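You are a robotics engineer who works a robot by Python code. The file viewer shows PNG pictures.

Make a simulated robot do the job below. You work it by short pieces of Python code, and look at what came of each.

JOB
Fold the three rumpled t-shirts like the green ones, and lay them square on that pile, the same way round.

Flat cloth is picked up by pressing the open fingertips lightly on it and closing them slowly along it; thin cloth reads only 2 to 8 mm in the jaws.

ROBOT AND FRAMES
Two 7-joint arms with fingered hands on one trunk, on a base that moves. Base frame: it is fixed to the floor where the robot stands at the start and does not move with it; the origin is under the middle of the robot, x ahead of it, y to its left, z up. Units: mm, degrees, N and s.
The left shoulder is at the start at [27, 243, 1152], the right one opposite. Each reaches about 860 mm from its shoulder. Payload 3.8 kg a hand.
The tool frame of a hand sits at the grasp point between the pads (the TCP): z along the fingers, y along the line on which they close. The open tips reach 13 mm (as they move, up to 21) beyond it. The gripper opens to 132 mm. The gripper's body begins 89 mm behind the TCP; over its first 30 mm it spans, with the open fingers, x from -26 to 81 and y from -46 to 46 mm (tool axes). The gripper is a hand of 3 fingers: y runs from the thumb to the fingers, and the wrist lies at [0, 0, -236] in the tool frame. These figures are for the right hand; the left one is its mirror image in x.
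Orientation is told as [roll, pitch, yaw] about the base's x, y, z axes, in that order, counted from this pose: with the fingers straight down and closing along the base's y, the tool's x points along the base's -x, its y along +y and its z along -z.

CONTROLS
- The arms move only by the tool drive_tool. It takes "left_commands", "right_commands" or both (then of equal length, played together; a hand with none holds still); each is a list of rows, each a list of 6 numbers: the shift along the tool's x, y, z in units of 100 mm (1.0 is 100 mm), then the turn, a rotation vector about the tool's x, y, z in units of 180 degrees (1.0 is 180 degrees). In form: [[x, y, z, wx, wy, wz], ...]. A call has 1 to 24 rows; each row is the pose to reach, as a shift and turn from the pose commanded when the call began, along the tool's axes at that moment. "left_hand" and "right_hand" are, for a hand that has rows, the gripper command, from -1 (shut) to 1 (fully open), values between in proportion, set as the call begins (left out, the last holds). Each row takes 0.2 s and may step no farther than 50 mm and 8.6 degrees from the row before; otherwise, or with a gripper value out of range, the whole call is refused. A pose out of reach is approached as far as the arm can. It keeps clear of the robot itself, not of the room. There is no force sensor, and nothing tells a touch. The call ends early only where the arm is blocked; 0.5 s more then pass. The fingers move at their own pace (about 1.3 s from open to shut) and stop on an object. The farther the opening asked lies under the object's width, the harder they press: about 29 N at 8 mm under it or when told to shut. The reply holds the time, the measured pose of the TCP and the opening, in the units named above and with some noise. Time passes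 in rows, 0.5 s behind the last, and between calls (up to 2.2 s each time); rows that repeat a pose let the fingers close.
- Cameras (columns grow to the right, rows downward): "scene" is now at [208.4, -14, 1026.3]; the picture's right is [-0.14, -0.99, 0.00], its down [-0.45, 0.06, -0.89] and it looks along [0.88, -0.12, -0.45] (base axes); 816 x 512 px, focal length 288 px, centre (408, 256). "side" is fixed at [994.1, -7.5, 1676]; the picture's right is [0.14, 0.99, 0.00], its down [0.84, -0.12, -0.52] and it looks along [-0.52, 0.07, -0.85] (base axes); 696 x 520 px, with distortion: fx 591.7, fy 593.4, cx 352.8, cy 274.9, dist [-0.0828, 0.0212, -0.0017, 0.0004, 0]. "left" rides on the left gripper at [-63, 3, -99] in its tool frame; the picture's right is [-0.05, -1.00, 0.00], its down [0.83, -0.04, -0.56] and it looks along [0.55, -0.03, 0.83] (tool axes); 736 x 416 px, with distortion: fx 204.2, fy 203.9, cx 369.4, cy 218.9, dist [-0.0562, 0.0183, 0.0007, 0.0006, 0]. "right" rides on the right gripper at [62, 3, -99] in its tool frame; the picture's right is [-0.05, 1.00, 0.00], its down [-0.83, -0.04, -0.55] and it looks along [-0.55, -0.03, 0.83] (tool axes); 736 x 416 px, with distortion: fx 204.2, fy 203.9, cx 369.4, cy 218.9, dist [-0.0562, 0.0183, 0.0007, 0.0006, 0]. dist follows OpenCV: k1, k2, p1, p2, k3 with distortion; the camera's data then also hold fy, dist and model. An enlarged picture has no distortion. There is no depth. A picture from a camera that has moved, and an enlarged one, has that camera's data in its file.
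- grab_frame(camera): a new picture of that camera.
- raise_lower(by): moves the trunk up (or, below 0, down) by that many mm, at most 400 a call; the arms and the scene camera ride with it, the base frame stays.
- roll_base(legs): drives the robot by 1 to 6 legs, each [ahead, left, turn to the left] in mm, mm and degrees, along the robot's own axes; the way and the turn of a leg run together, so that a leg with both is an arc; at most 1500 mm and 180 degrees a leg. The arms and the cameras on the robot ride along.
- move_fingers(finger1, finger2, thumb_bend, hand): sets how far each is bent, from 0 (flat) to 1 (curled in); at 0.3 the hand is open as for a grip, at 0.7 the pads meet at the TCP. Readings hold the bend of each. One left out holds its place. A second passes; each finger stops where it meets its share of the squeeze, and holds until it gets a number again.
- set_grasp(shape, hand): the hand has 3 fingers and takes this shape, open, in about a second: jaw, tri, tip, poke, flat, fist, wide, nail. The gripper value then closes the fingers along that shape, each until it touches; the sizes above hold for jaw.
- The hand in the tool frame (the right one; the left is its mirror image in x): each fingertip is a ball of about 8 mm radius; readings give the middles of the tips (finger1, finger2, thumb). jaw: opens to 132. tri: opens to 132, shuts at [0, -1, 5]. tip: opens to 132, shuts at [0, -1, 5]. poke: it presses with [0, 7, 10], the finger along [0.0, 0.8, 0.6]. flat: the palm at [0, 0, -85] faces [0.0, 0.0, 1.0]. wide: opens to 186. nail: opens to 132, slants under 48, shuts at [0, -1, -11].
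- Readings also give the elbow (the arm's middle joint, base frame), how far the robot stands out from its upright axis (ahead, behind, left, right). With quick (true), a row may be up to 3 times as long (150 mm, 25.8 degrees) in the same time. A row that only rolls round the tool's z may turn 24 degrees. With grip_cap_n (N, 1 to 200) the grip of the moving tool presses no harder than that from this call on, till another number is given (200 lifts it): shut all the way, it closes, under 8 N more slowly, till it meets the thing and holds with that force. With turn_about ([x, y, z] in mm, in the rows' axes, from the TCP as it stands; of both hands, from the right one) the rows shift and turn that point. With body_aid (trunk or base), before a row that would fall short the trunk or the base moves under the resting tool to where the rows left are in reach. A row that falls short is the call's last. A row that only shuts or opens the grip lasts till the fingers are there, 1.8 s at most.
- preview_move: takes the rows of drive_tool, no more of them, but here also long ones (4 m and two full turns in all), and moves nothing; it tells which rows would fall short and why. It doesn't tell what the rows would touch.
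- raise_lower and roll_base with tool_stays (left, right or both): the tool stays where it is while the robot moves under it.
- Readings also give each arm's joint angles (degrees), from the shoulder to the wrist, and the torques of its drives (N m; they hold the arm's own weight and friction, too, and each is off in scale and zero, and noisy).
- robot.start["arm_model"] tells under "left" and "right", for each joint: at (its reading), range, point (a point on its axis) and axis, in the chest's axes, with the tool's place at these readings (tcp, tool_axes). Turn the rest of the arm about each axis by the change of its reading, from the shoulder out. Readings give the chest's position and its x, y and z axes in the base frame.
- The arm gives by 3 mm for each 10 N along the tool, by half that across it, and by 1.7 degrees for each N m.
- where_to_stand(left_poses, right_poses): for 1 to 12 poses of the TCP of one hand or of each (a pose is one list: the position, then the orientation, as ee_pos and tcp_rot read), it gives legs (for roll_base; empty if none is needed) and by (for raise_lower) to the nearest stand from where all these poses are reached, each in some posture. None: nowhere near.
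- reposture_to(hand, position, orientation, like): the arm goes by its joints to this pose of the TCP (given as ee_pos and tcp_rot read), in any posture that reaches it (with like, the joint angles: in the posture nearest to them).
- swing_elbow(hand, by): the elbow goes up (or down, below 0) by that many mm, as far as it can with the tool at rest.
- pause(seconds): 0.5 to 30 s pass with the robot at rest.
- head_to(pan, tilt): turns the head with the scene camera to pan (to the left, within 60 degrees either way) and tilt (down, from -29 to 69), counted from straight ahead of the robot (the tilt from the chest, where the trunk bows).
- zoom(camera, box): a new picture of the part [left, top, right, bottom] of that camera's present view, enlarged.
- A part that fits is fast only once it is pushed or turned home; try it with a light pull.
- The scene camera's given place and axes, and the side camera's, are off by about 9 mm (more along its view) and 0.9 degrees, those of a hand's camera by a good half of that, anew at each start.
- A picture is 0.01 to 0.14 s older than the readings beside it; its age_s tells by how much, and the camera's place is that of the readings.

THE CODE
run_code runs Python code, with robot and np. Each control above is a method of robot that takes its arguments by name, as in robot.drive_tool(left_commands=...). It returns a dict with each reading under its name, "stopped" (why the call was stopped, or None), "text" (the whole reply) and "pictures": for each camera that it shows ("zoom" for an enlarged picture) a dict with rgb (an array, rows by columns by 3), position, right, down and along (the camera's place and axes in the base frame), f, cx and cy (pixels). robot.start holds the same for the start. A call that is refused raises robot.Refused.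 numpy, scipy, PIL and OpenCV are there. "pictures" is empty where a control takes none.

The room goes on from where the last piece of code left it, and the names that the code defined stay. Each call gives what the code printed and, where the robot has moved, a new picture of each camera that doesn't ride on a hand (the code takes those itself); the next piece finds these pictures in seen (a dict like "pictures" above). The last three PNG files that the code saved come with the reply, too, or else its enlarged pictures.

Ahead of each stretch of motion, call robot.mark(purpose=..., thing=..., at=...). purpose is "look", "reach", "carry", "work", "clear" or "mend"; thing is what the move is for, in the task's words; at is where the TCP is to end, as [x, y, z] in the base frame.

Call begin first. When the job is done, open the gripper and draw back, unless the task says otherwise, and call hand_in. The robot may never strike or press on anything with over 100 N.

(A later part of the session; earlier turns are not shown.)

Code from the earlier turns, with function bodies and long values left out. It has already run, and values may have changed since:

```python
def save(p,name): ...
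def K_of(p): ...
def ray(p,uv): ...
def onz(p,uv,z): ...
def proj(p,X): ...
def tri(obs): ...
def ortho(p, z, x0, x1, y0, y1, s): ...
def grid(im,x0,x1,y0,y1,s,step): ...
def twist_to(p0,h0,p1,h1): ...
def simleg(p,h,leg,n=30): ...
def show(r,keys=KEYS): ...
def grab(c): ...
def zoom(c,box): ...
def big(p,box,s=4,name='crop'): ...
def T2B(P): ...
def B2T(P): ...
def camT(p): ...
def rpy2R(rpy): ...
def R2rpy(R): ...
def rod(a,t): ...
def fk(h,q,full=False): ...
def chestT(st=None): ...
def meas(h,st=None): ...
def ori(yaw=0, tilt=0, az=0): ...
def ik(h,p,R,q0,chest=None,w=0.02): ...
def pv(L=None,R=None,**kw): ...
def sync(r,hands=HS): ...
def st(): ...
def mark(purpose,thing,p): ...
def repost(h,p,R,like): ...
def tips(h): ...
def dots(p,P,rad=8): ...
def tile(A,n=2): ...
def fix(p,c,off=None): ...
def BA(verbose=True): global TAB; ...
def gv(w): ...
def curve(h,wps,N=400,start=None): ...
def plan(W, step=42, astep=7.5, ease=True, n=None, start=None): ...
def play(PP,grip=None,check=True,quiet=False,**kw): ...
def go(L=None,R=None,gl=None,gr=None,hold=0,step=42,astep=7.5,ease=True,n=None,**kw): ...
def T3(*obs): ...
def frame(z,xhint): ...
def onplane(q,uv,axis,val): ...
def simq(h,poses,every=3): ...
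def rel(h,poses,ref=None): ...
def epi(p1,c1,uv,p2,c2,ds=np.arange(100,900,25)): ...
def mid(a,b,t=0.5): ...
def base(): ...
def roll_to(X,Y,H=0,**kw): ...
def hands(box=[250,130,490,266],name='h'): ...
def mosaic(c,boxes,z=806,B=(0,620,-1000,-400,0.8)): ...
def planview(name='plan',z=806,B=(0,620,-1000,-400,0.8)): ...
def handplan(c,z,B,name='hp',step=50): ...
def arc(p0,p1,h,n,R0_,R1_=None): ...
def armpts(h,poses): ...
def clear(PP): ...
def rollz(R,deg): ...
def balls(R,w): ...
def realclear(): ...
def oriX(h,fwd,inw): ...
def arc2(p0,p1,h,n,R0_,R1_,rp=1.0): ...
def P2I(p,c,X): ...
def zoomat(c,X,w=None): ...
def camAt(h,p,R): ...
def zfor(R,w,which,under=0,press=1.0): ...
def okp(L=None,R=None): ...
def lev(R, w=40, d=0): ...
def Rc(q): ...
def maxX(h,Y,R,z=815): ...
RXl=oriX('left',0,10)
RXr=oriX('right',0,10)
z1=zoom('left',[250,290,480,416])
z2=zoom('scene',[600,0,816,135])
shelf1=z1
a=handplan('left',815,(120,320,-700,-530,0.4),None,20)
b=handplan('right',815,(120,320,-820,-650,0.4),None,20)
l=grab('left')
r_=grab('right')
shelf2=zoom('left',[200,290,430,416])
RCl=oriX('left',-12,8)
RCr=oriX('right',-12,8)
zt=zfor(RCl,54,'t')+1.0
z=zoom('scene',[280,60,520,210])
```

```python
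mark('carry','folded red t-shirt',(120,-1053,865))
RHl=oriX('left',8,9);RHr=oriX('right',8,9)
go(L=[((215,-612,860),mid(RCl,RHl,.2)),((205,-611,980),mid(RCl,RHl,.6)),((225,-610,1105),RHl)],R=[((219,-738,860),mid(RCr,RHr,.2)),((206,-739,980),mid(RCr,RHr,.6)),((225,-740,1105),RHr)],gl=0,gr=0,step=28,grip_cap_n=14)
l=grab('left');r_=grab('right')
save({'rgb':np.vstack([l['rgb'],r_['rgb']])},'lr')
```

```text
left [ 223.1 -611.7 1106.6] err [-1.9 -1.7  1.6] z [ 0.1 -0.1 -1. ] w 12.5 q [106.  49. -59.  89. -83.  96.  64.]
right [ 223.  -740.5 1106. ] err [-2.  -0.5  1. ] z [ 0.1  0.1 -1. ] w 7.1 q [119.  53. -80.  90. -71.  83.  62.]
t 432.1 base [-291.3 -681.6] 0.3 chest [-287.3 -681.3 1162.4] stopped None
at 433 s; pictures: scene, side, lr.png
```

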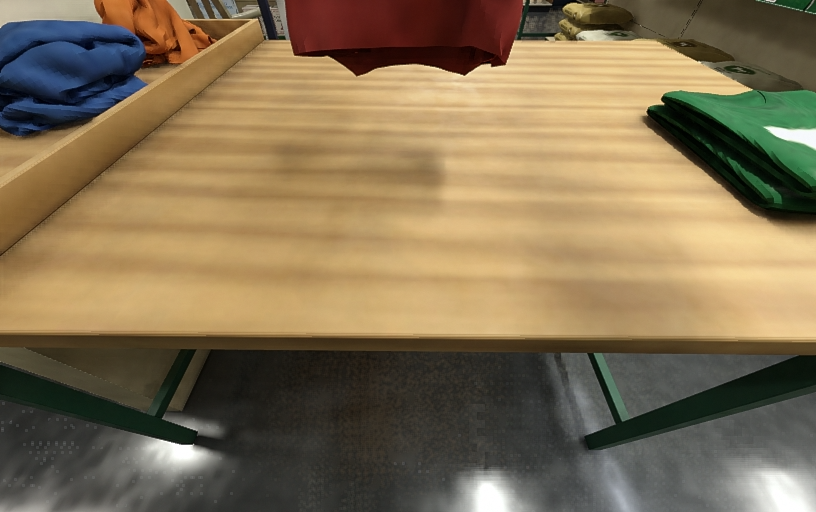

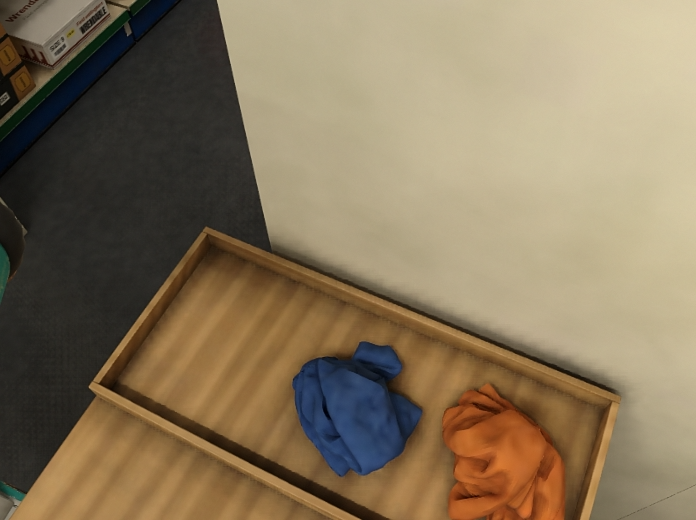

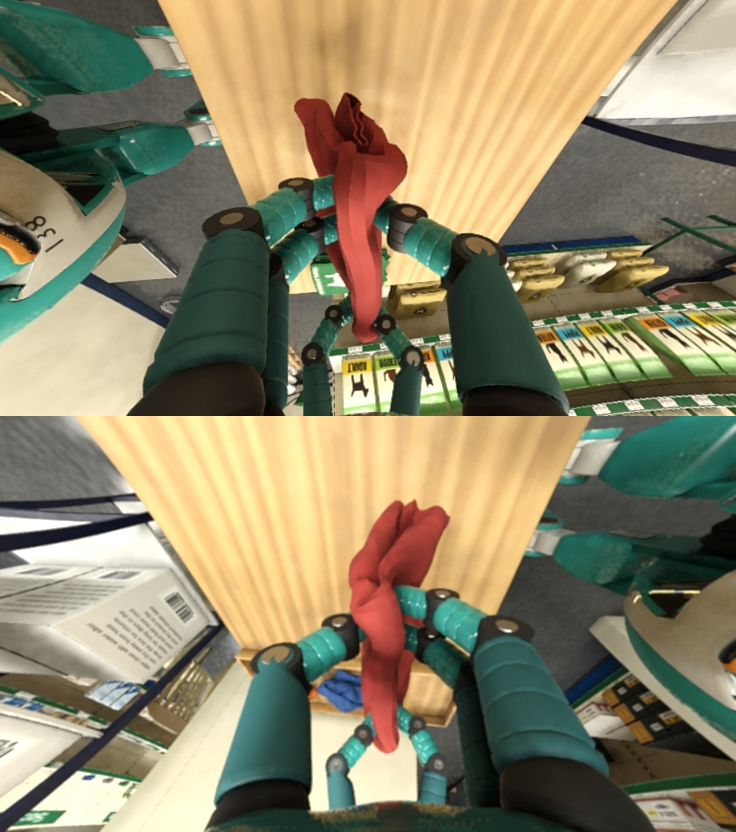

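```python
q=fix(seen['scene'],'scene')
for uv in [(358,76),(464,75),(293,54),(505,65)]:
    print(uv,[np.round(onplane(q,uv,0,x)) for x in(190,225,250)])
roll_to(-335,-1121,0)
z=zoom('scene',[220,0,600,238]);save(z,'z')
planview(B=(40,440,-1300,-930,0.5),z=833)
l=grab('left');r_=grab('right')
save({'rgb':np.vstack([l['rgb'],r_['rgb']])},'lr')
```

```text
(358, 76) [array([ 190., -635.,  900.]), array([ 225., -630.,  889.]), array([ 250., -626.,  882.])]
(464, 75) [array([ 190., -729.,  901.]), array([ 225., -735.,  890.]), array([ 250., -739.,  882.])]
(293, 54) [array([ 190., -583.,  917.]), array([ 225., -571.,  908.]), array([ 250., -562.,  902.])]
(505, 65) [array([ 190., -764.,  908.]), array([ 225., -773.,  898.]), array([ 250., -781.,  891.])]
[]
left [  180.5 -1063.3  1106.2] err [0. 0. 0.] z [ 0.1 -0.1 -1. ] w 12.5 q [106.  49. -59.  89. -83.  96.  64.]
right [  180.2 -1190.8  1105.9] err [0. 0. 0.] z [ 0.1  0.1 -1. ] w 7.1 q [119.  53. -80.  90. -71.  83.  62.]
t 440.7 base [ -333.8 -1129. ] 0.0 chest [ -332.2 -1130.4  1161.5] stopped None
at 443 s; pictures: scene, side, z.png, plan.png, lr.png
```

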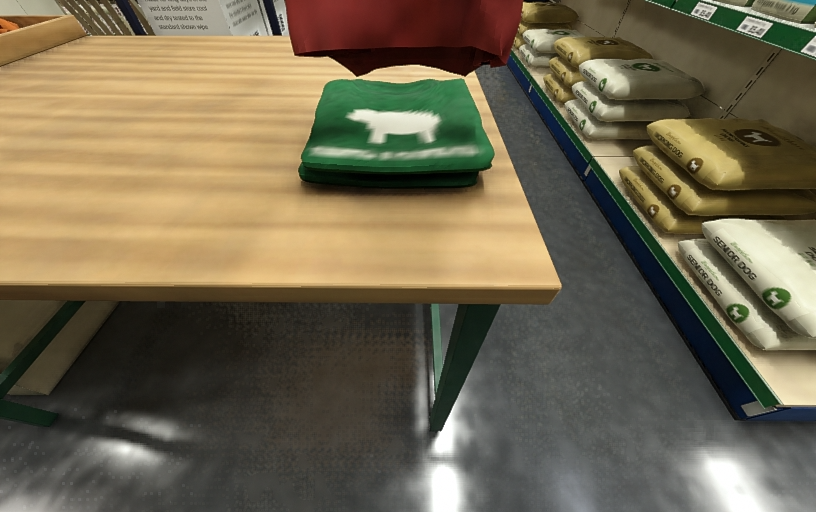

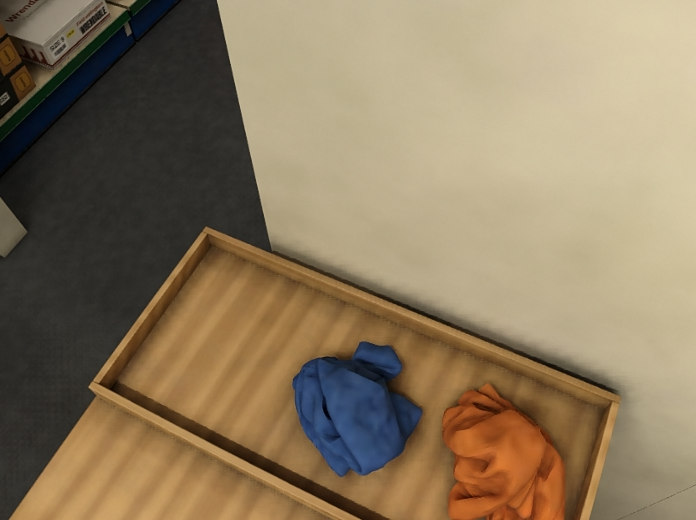

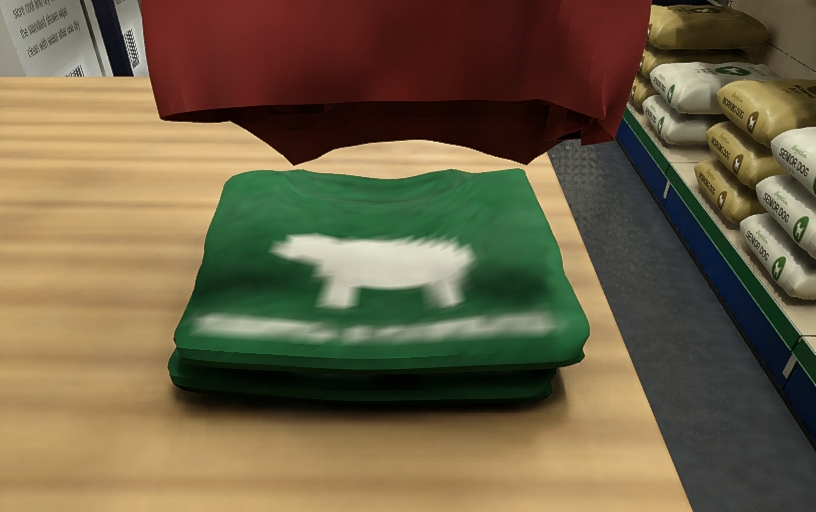

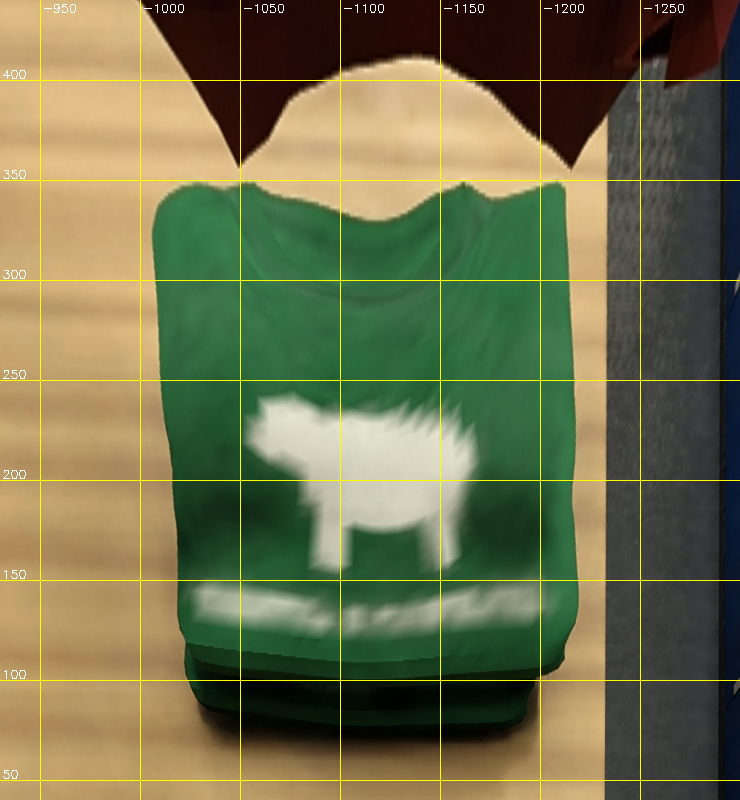

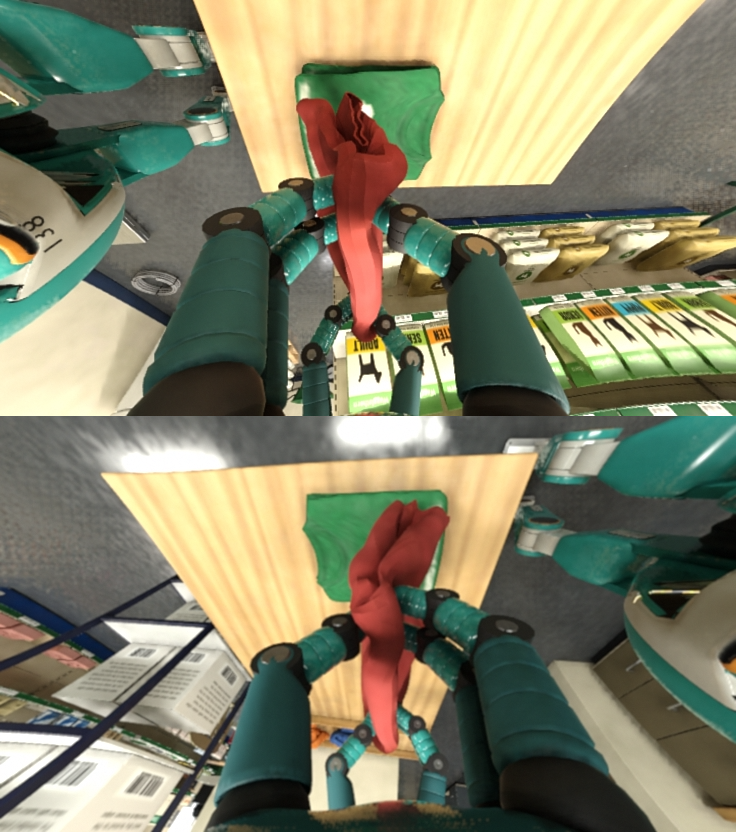

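```python
a=handplan('left',833,(40,420,-1260,-980,0.6),None,50)
b=handplan('right',833,(40,420,-1260,-980,0.6),None,50)
save({'rgb':np.hstack([a,b])},'a')
YP=-1114;dy=64
RPl=oriX('left',28,9);RPr=oriX('right',28,9)
def both(pts,Rl,Rr,Y=None,d=None):
    Y=YP if Y is None else Y;d=dy if d is None else d
    return dict(L=[((x,Y+d,z),Rl[i] if isinstance(Rl,list) else Rl) for i,(x,z) in enumerate(pts)],R=[((x,Y-d,z),Rr[i] if isinstance(Rr,list) else Rr) for i,(x,z) in enumerate(pts)])
go(**both([(290,1100),(375,1078),(388,1040)],[mid(RHl,RPl,.6),RPl,RPl],[mid(RHr,RPr,.6),RPr,RPr]),step=26)
z=zoom('scene',[260,0,560,188]);save(z,'z')
l=grab('left');r_=grab('right')
save({'rgb':np.vstack([l['rgb'],r_['rgb']])},'lr')
```

```text
left [  389.5 -1049.9  1039.7] err [ 1.5  0.1 -0.3] z [ 0.5 -0.2 -0.9] w 12.6 q [ 103.   34.  -65.   52. -103.   72.   38.]
right [  389.2 -1177.9  1039. ] err [ 1.2  0.1 -1. ] z [ 0.5  0.2 -0.9] w 6.7 q [111.  32. -83.  49. -88.  64.  40.]
t 445.8 base [ -333.8 -1129.2] 0.1 chest [ -332.  -1130.2  1161.5] stopped None
at 447 s; pictures: scene, side, a.png, z.png, lr.png
```

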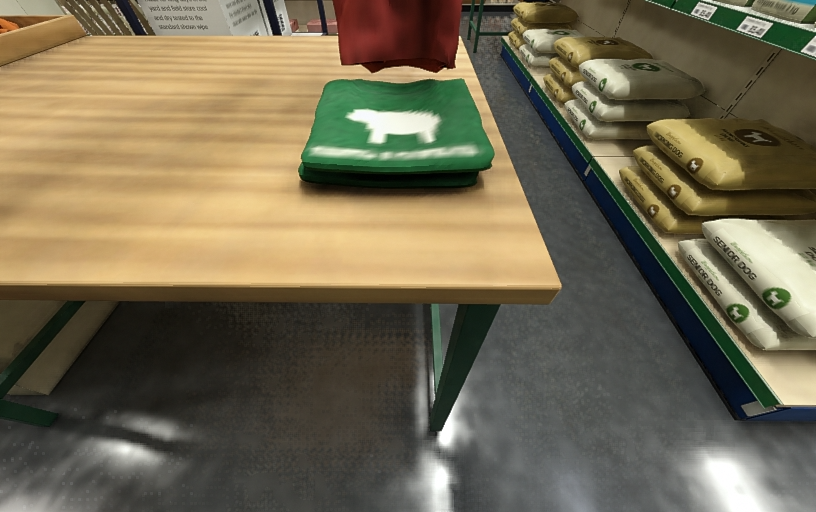

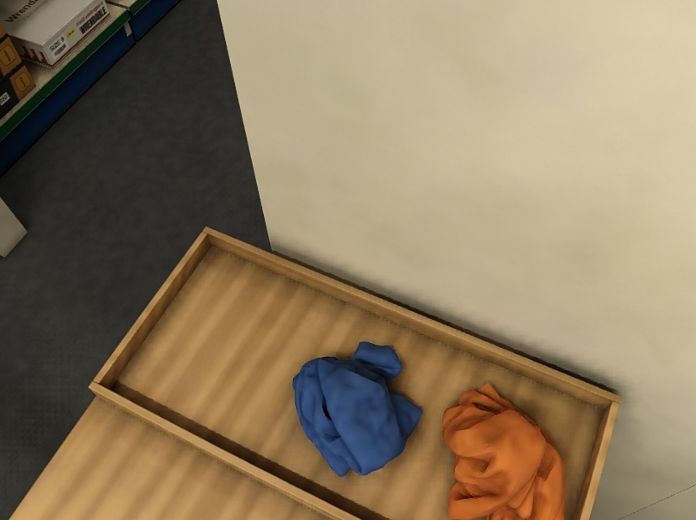

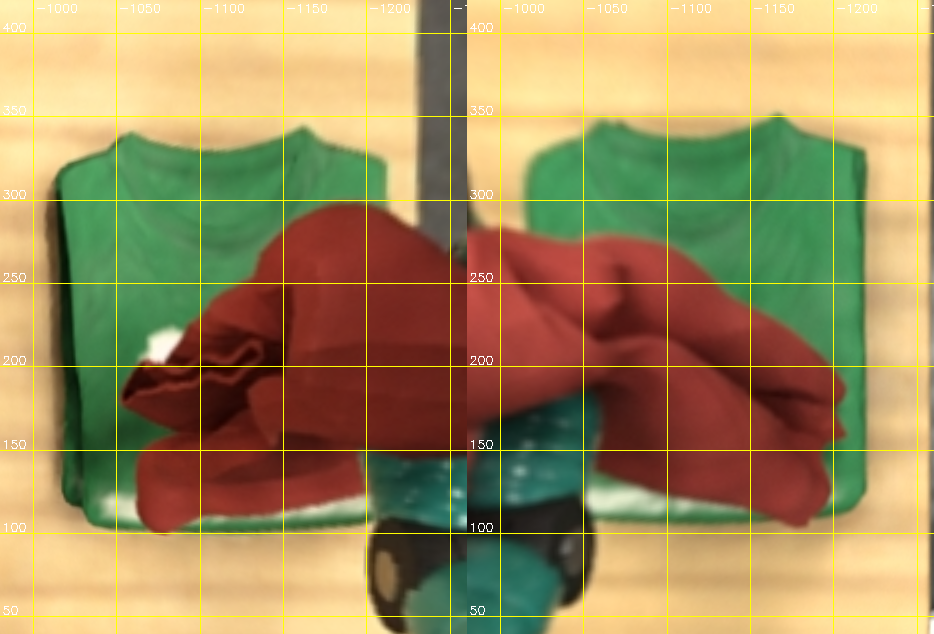

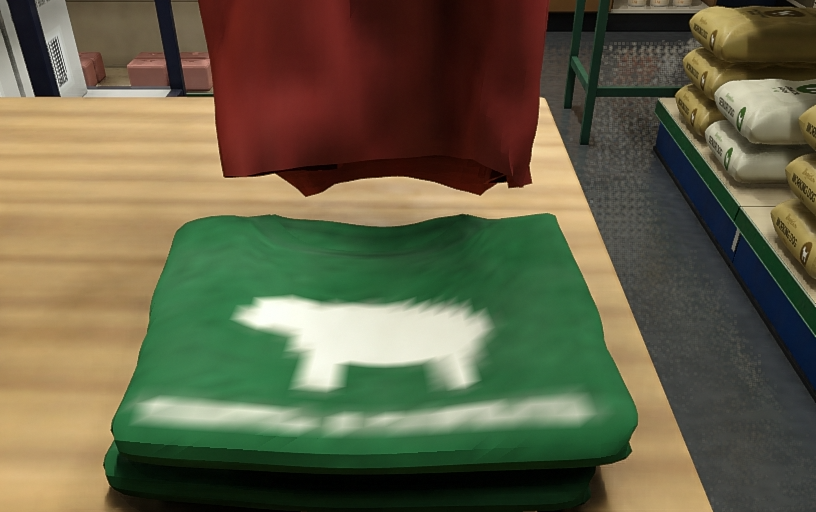

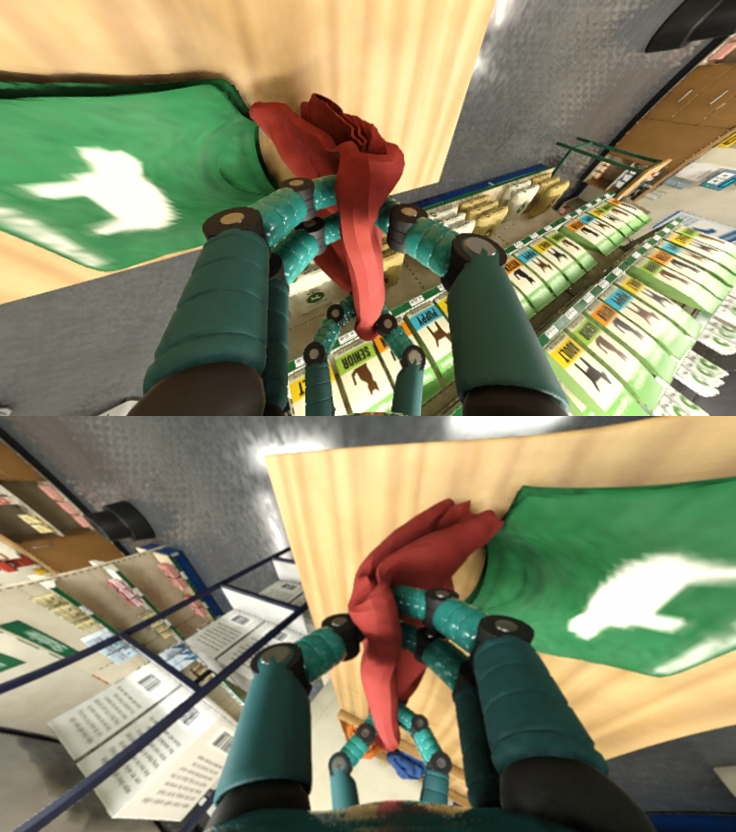

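```python
print(T3((z,'scene',(224,177)),(l,'left',(250,108))))
print(T3((z,'scene',(528,186)),(r_,'right',(503,104))))
q=fix(z,'scene')
for uv in [(306,196),(482,194),(224,177),(528,186),(400,158)]:
    print(uv,[np.round(onplane(q,uv,0,x)) for x in(340,370,400)])
print(T3((z,'scene',(554,214)),(r_,'right',(523,70))),T3((z,'scene',(180,228)),(l,'left',(222,82))))
```

```text
(array([  340.5, -1035.3,   854.1]), [4.2, 2.6])
(array([  339.1, -1193.3,   849.6]), [3.8, 2.3])
(306, 196) [array([  340., -1076.,   845.]), array([  370., -1072.,   835.]), array([  400., -1069.,   826.])]
(482, 194) [array([  340., -1171.,   845.]), array([  370., -1173.,   836.]), array([  400., -1176.,   827.])]
(224, 177) [array([  340., -1033.,   854.]), array([  370., -1027.,   845.]), array([  400., -1021.,   837.])]
(528, 186) [array([  340., -1195.,   849.]), array([  370., -1199.,   840.]), array([  400., -1203.,   831.])]
(400, 158) [array([  340., -1127.,   862.]), array([  370., -1127.,   854.]), array([  400., -1126.,   846.])]
(array([  332.8, -1215. ,   836.8]), [9.2, 6.7]) (array([  321.6, -1012.5,   836.1]), [6.2, 4.4])
at 447 s; pictures: none, as the robot has not moved
```

```python
RQl=oriX('left',34,9);RQr=oriX('right',34,9)
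go(**both([(392,1016),(350,1012),(300,998),(255,960)],[RPl,RPl,mid(RPl,RQl,.5),RQl],[RPr,RPr,mid(RPr,RQr,.5),RQr]),step=20)
z=zoom('scene',[260,0,560,188]);save(z,'z')
l=grab('left');r_=grab('right')
save({'rgb':np.vstack([l['rgb'],r_['rgb']])},'lr')
```

```text
left [  254.3 -1049.8   960. ] err [-0.7  0.2  0. ] z [ 0.6 -0.2 -0.8] w 12.5 q [  89.   52.  -69.  104. -122.   70.   73.]
right [  255.5 -1178.6   960.2] err [ 0.5 -0.6  0.2] z [ 0.6  0.2 -0.8] w 6.7 q [ 107.   49.  -92.  102. -116.   57.   85.]
t 449.5 base [ -333.8 -1129.2] 0.1 chest [ -332.1 -1130.3  1161.6] stopped None
at 450 s; pictures: scene, side, z.png, lr.png
```

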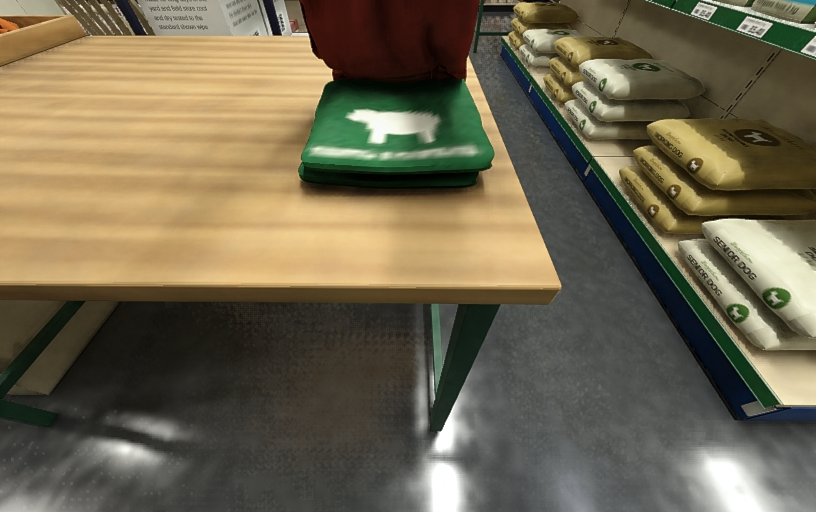

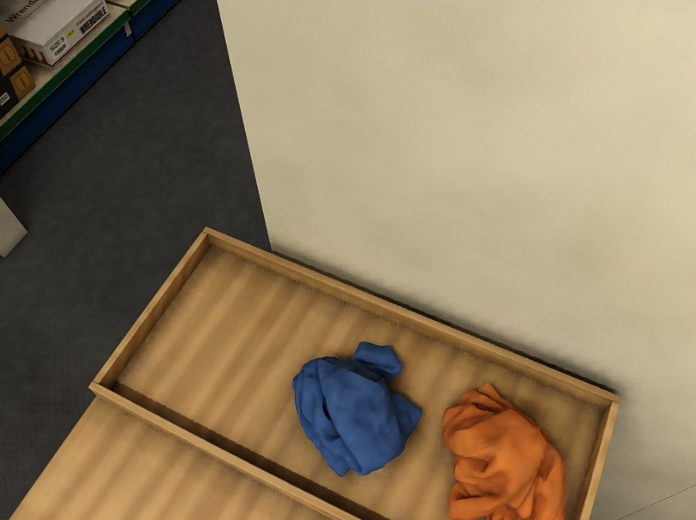

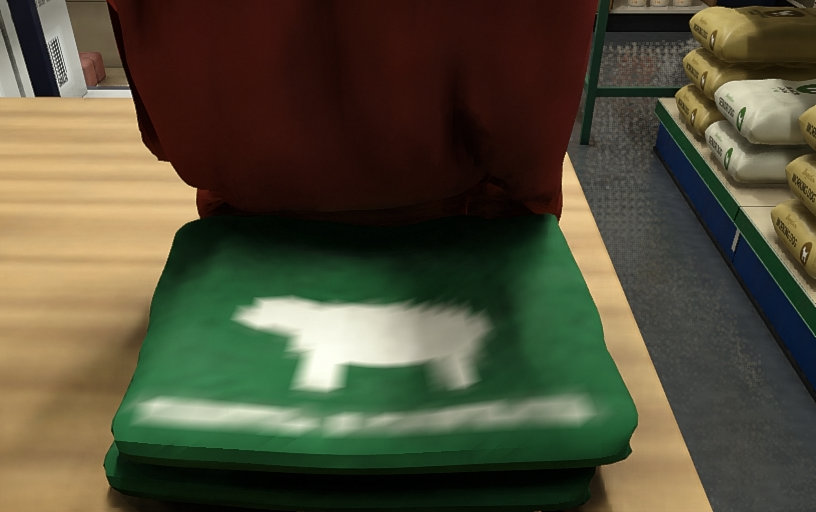

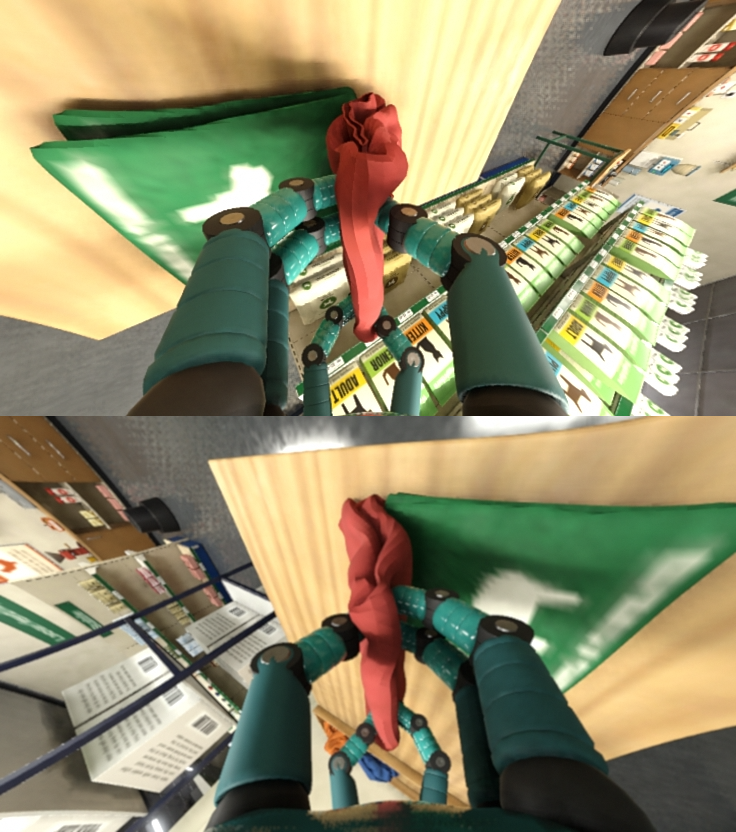

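```python
RQl=oriX('left',36,9);RQr=oriX('right',36,9)
W=both([(215,962),(180,942),(152,905),(138,872)],RQl,RQr)
go(**W,step=18)
z=zoom('scene',[260,40,560,228]);save(z,'z')
l=grab('left');r_=grab('right')
save({'rgb':np.vstack([l['rgb'],r_['rgb']])},'lr')
a=handplan('left',850,(40,420,-1260,-980,0.6),None,50)
b=handplan('right',850,(40,420,-1260,-980,0.6),None,50)
save({'rgb':np.hstack([a,b])},'a')
```

```text
left [  137.7 -1048.8   871.1] err [-0.3  1.2 -0.9] z [ 0.6 -0.1 -0.8] w 12.6 q [  77.   53.  -76.  126. -144.   77.   94.]
right [  136.7 -1177.5   871.8] err [-1.3  0.5 -0.2] z [ 0.6  0.2 -0.8] w 6.7 q [  98.   48.  -98.  124. -142.   68.  112.]
t 452.5 base [ -333.8 -1129.2] 0.1 chest [ -332.1 -1130.2  1161.5] stopped None
at 453 s; pictures: scene, side, z.png, lr.png, a.png
```

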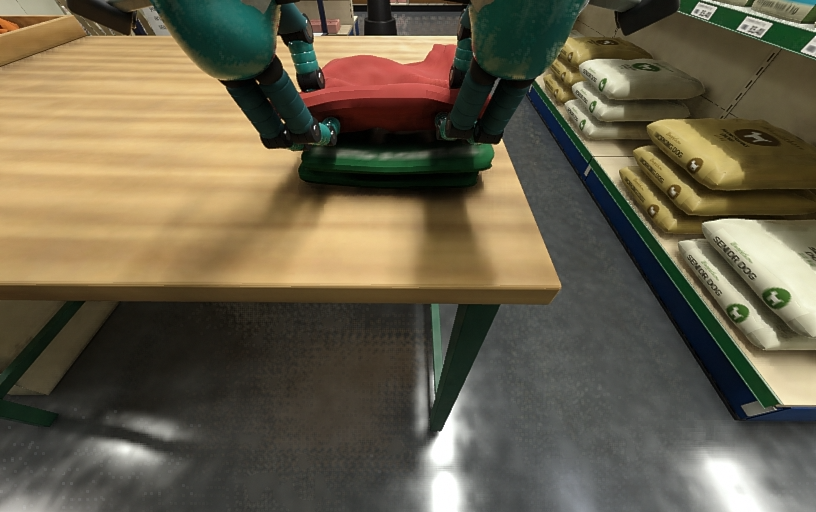

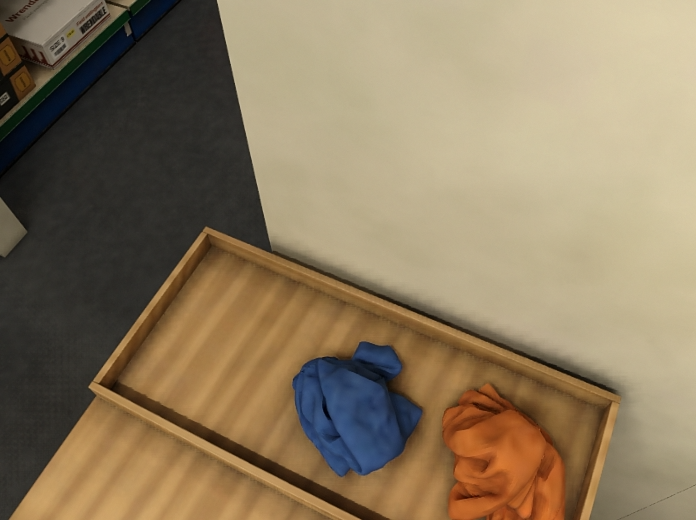

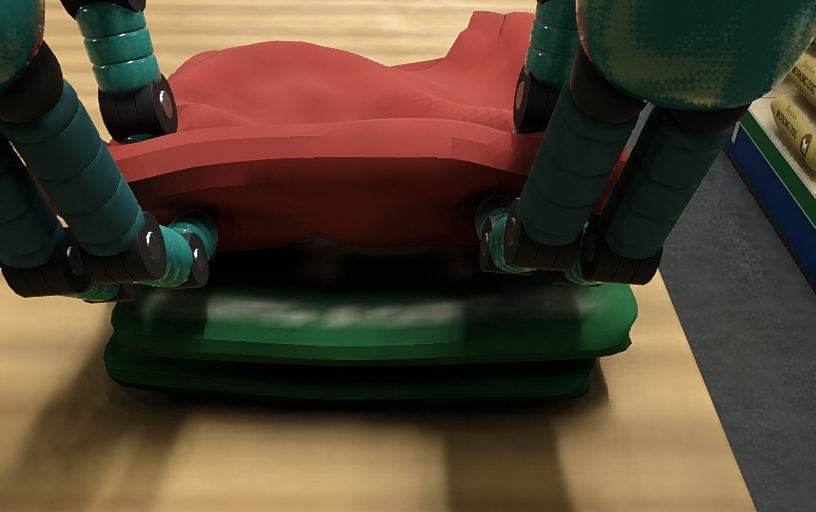

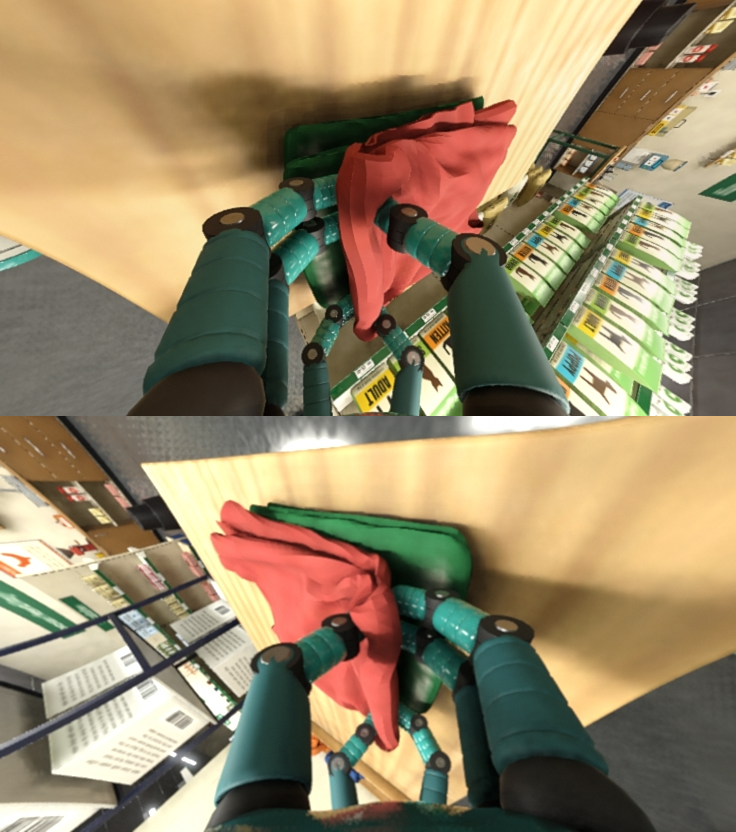

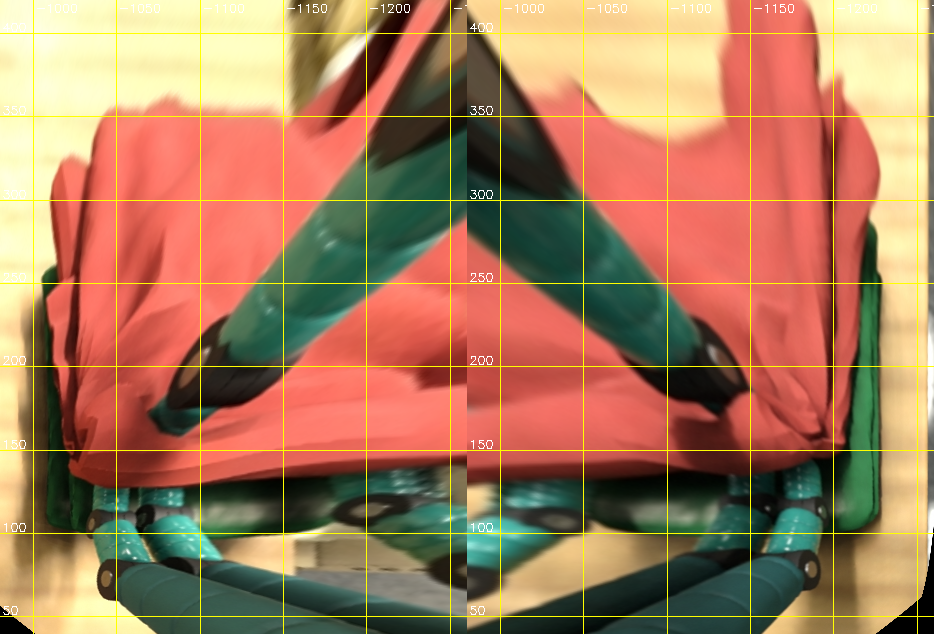

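```python
z1=zoom('right',[180,60,400,200]);save(z1,'z1')
z2=zoom('left',[400,80,580,250]);save(z2,'z2')
z=zoom('scene',[310,25,490,138]);save(z,'z')
```

```text
at 453 s; pictures: z1.png, z2.png, z.png
```

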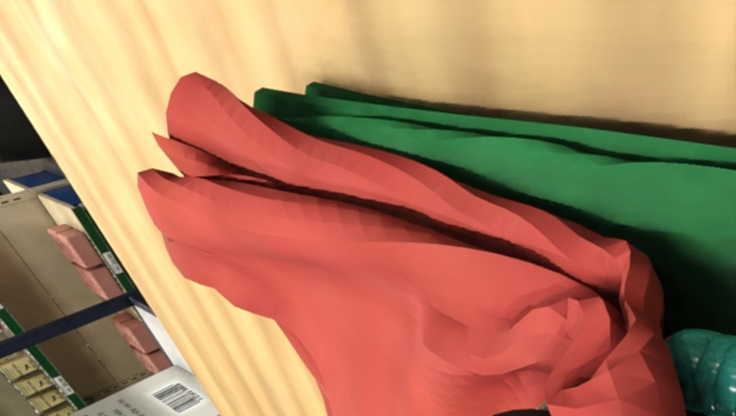

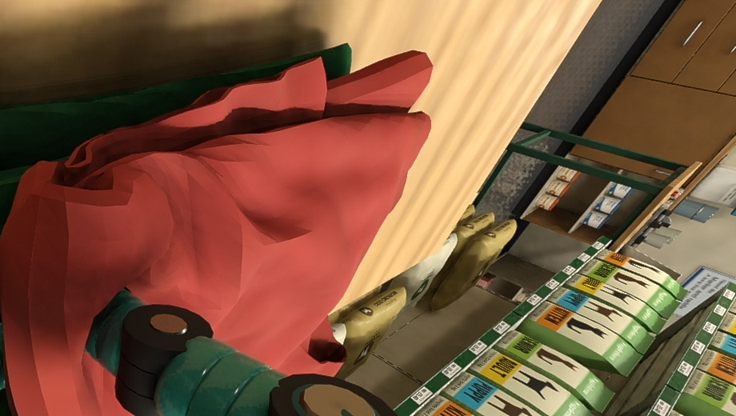

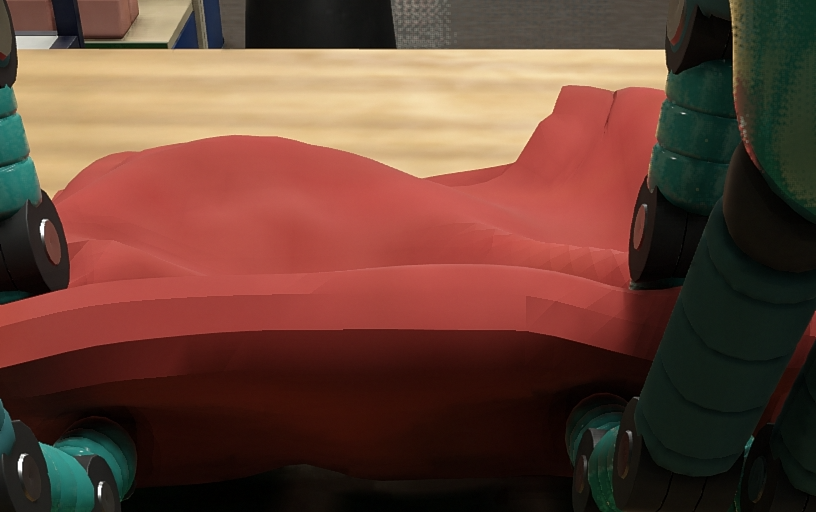

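```python
go(**both([(126,864)],RQl,RQr),n=2,quiet=True)
mark('clear','folded red t-shirt',(70,YP+dy+15,905))
go(**both([(122,868)],RQl,RQr),gl=40,gr=40,n=2,hold=1,quiet=True)
RUl=oriX('left',15,9);RUr=oriX('right',15,9)
W=dict(L=[((92,YP+dy+2,878),mid(RQl,RUl,.3)),((68,YP+dy+12,905),mid(RQl,RUl,.7)),((70,YP+dy+35,945),RUl)],R=[((92,YP-dy-2,878),mid(RQr,RUr,.3)),((68,YP-dy-12,905),mid(RQr,RUr,.7)),((70,YP-dy-35,945),RUr)])
go(**W,step=20)
z=zoom('scene',[270,30,530,213]);save(z,'z')
l=grab('left');r_=grab('right')
save({'rgb':np.vstack([l['rgb'],r_['rgb']])},'lr')
a=handplan('left',850,(40,420,-1260,-980,0.6),None,50)
b=handplan('right',850,(40,420,-1260,-980,0.6),None,50)
save({'rgb':np.hstack([a,b])},'a')
```

```text
left [   70.4 -1015.    944.5] err [ 0.4 -0.  -0.5] z [ 0.3 -0.2 -0.9] w 38.8 q [  85.   64.  -65.  132. -104.   79.   86.]
right [   69.7 -1211.8   945.4] err [-0.3  1.2  0.4] z [ 0.3  0.2 -0.9] w 40.5 q [ 108.   61.  -91.  130. -102.   64.   95.]
t 457.1 base [ -333.8 -1129.2] 0.1 chest [ -332.2 -1130.2  1161.6] stopped None
at 457 s; pictures: scene, side, z.png, lr.png, a.png
```

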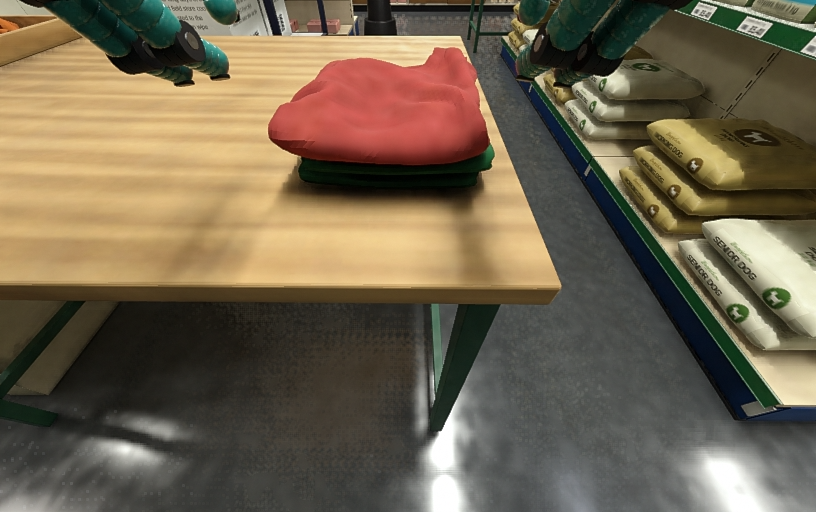

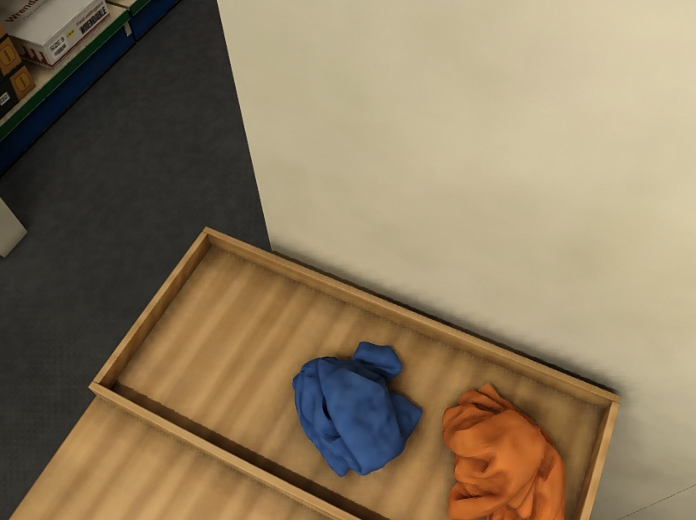

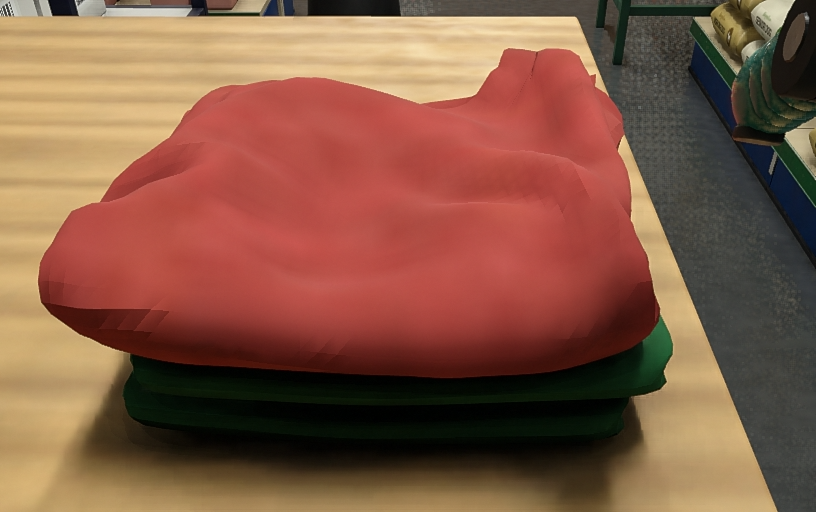

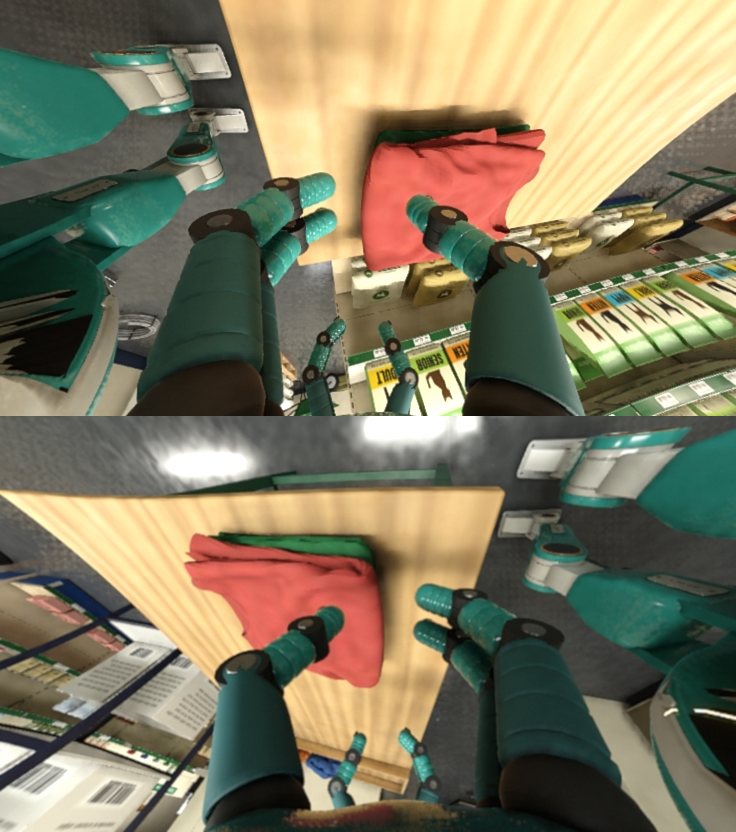

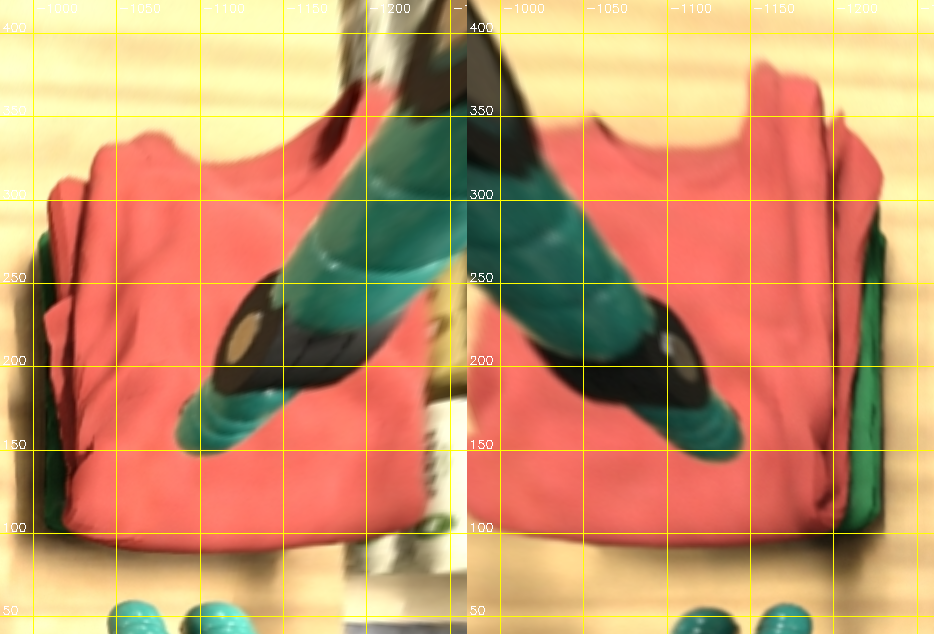

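```python
z1=zoom('right',[170,105,293,205]);save(z1,'z1')
z2=zoom('left',[460,110,583,250]);save(z2,'z2')
z=zoom('scene',[380,30,516,115]);save(z,'z')
```

```text
at 457 s; pictures: z1.png, z2.png, z.png
```

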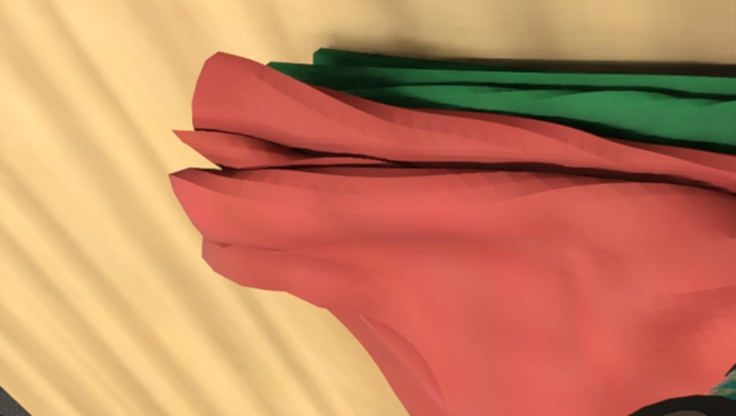

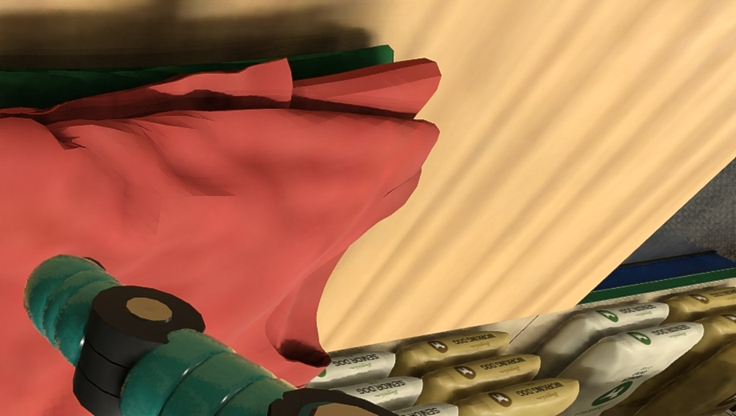

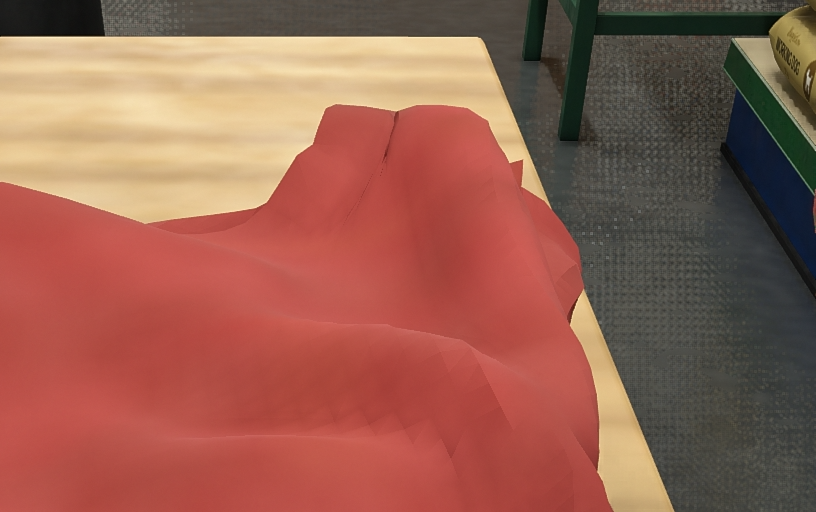

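```python
print(T3((z,'scene',(330,106)),(z1,'right',(203,255))))
print(T3((z,'scene',(488,120)),(z1,'right',(171,175))))
print(T3((z,'scene',(522,160)),(z1,'right',(173,130))))
d=zoom('side',[280,330,440,490]);save(d,'d1')
d2=zoom('side',[420,370,600,520]);save(d2,'d2')
im=mosaic('side',[[0,0,696,520],[280,330,440,490],[420,370,600,520]],835,(230,740,-340,0,0.55));save({'rgb':im},'pl')
```

```text
(array([  355.5, -1168.8,   868. ]), [14.9, 9.6])
(array([  330.1, -1202. ,   873.3]), [4.2, 3.0])
(array([  331. , -1211.3,   864.9]), [6.2, 4.5])
at 457 s; pictures: d1.png, d2.png, pl.png
```

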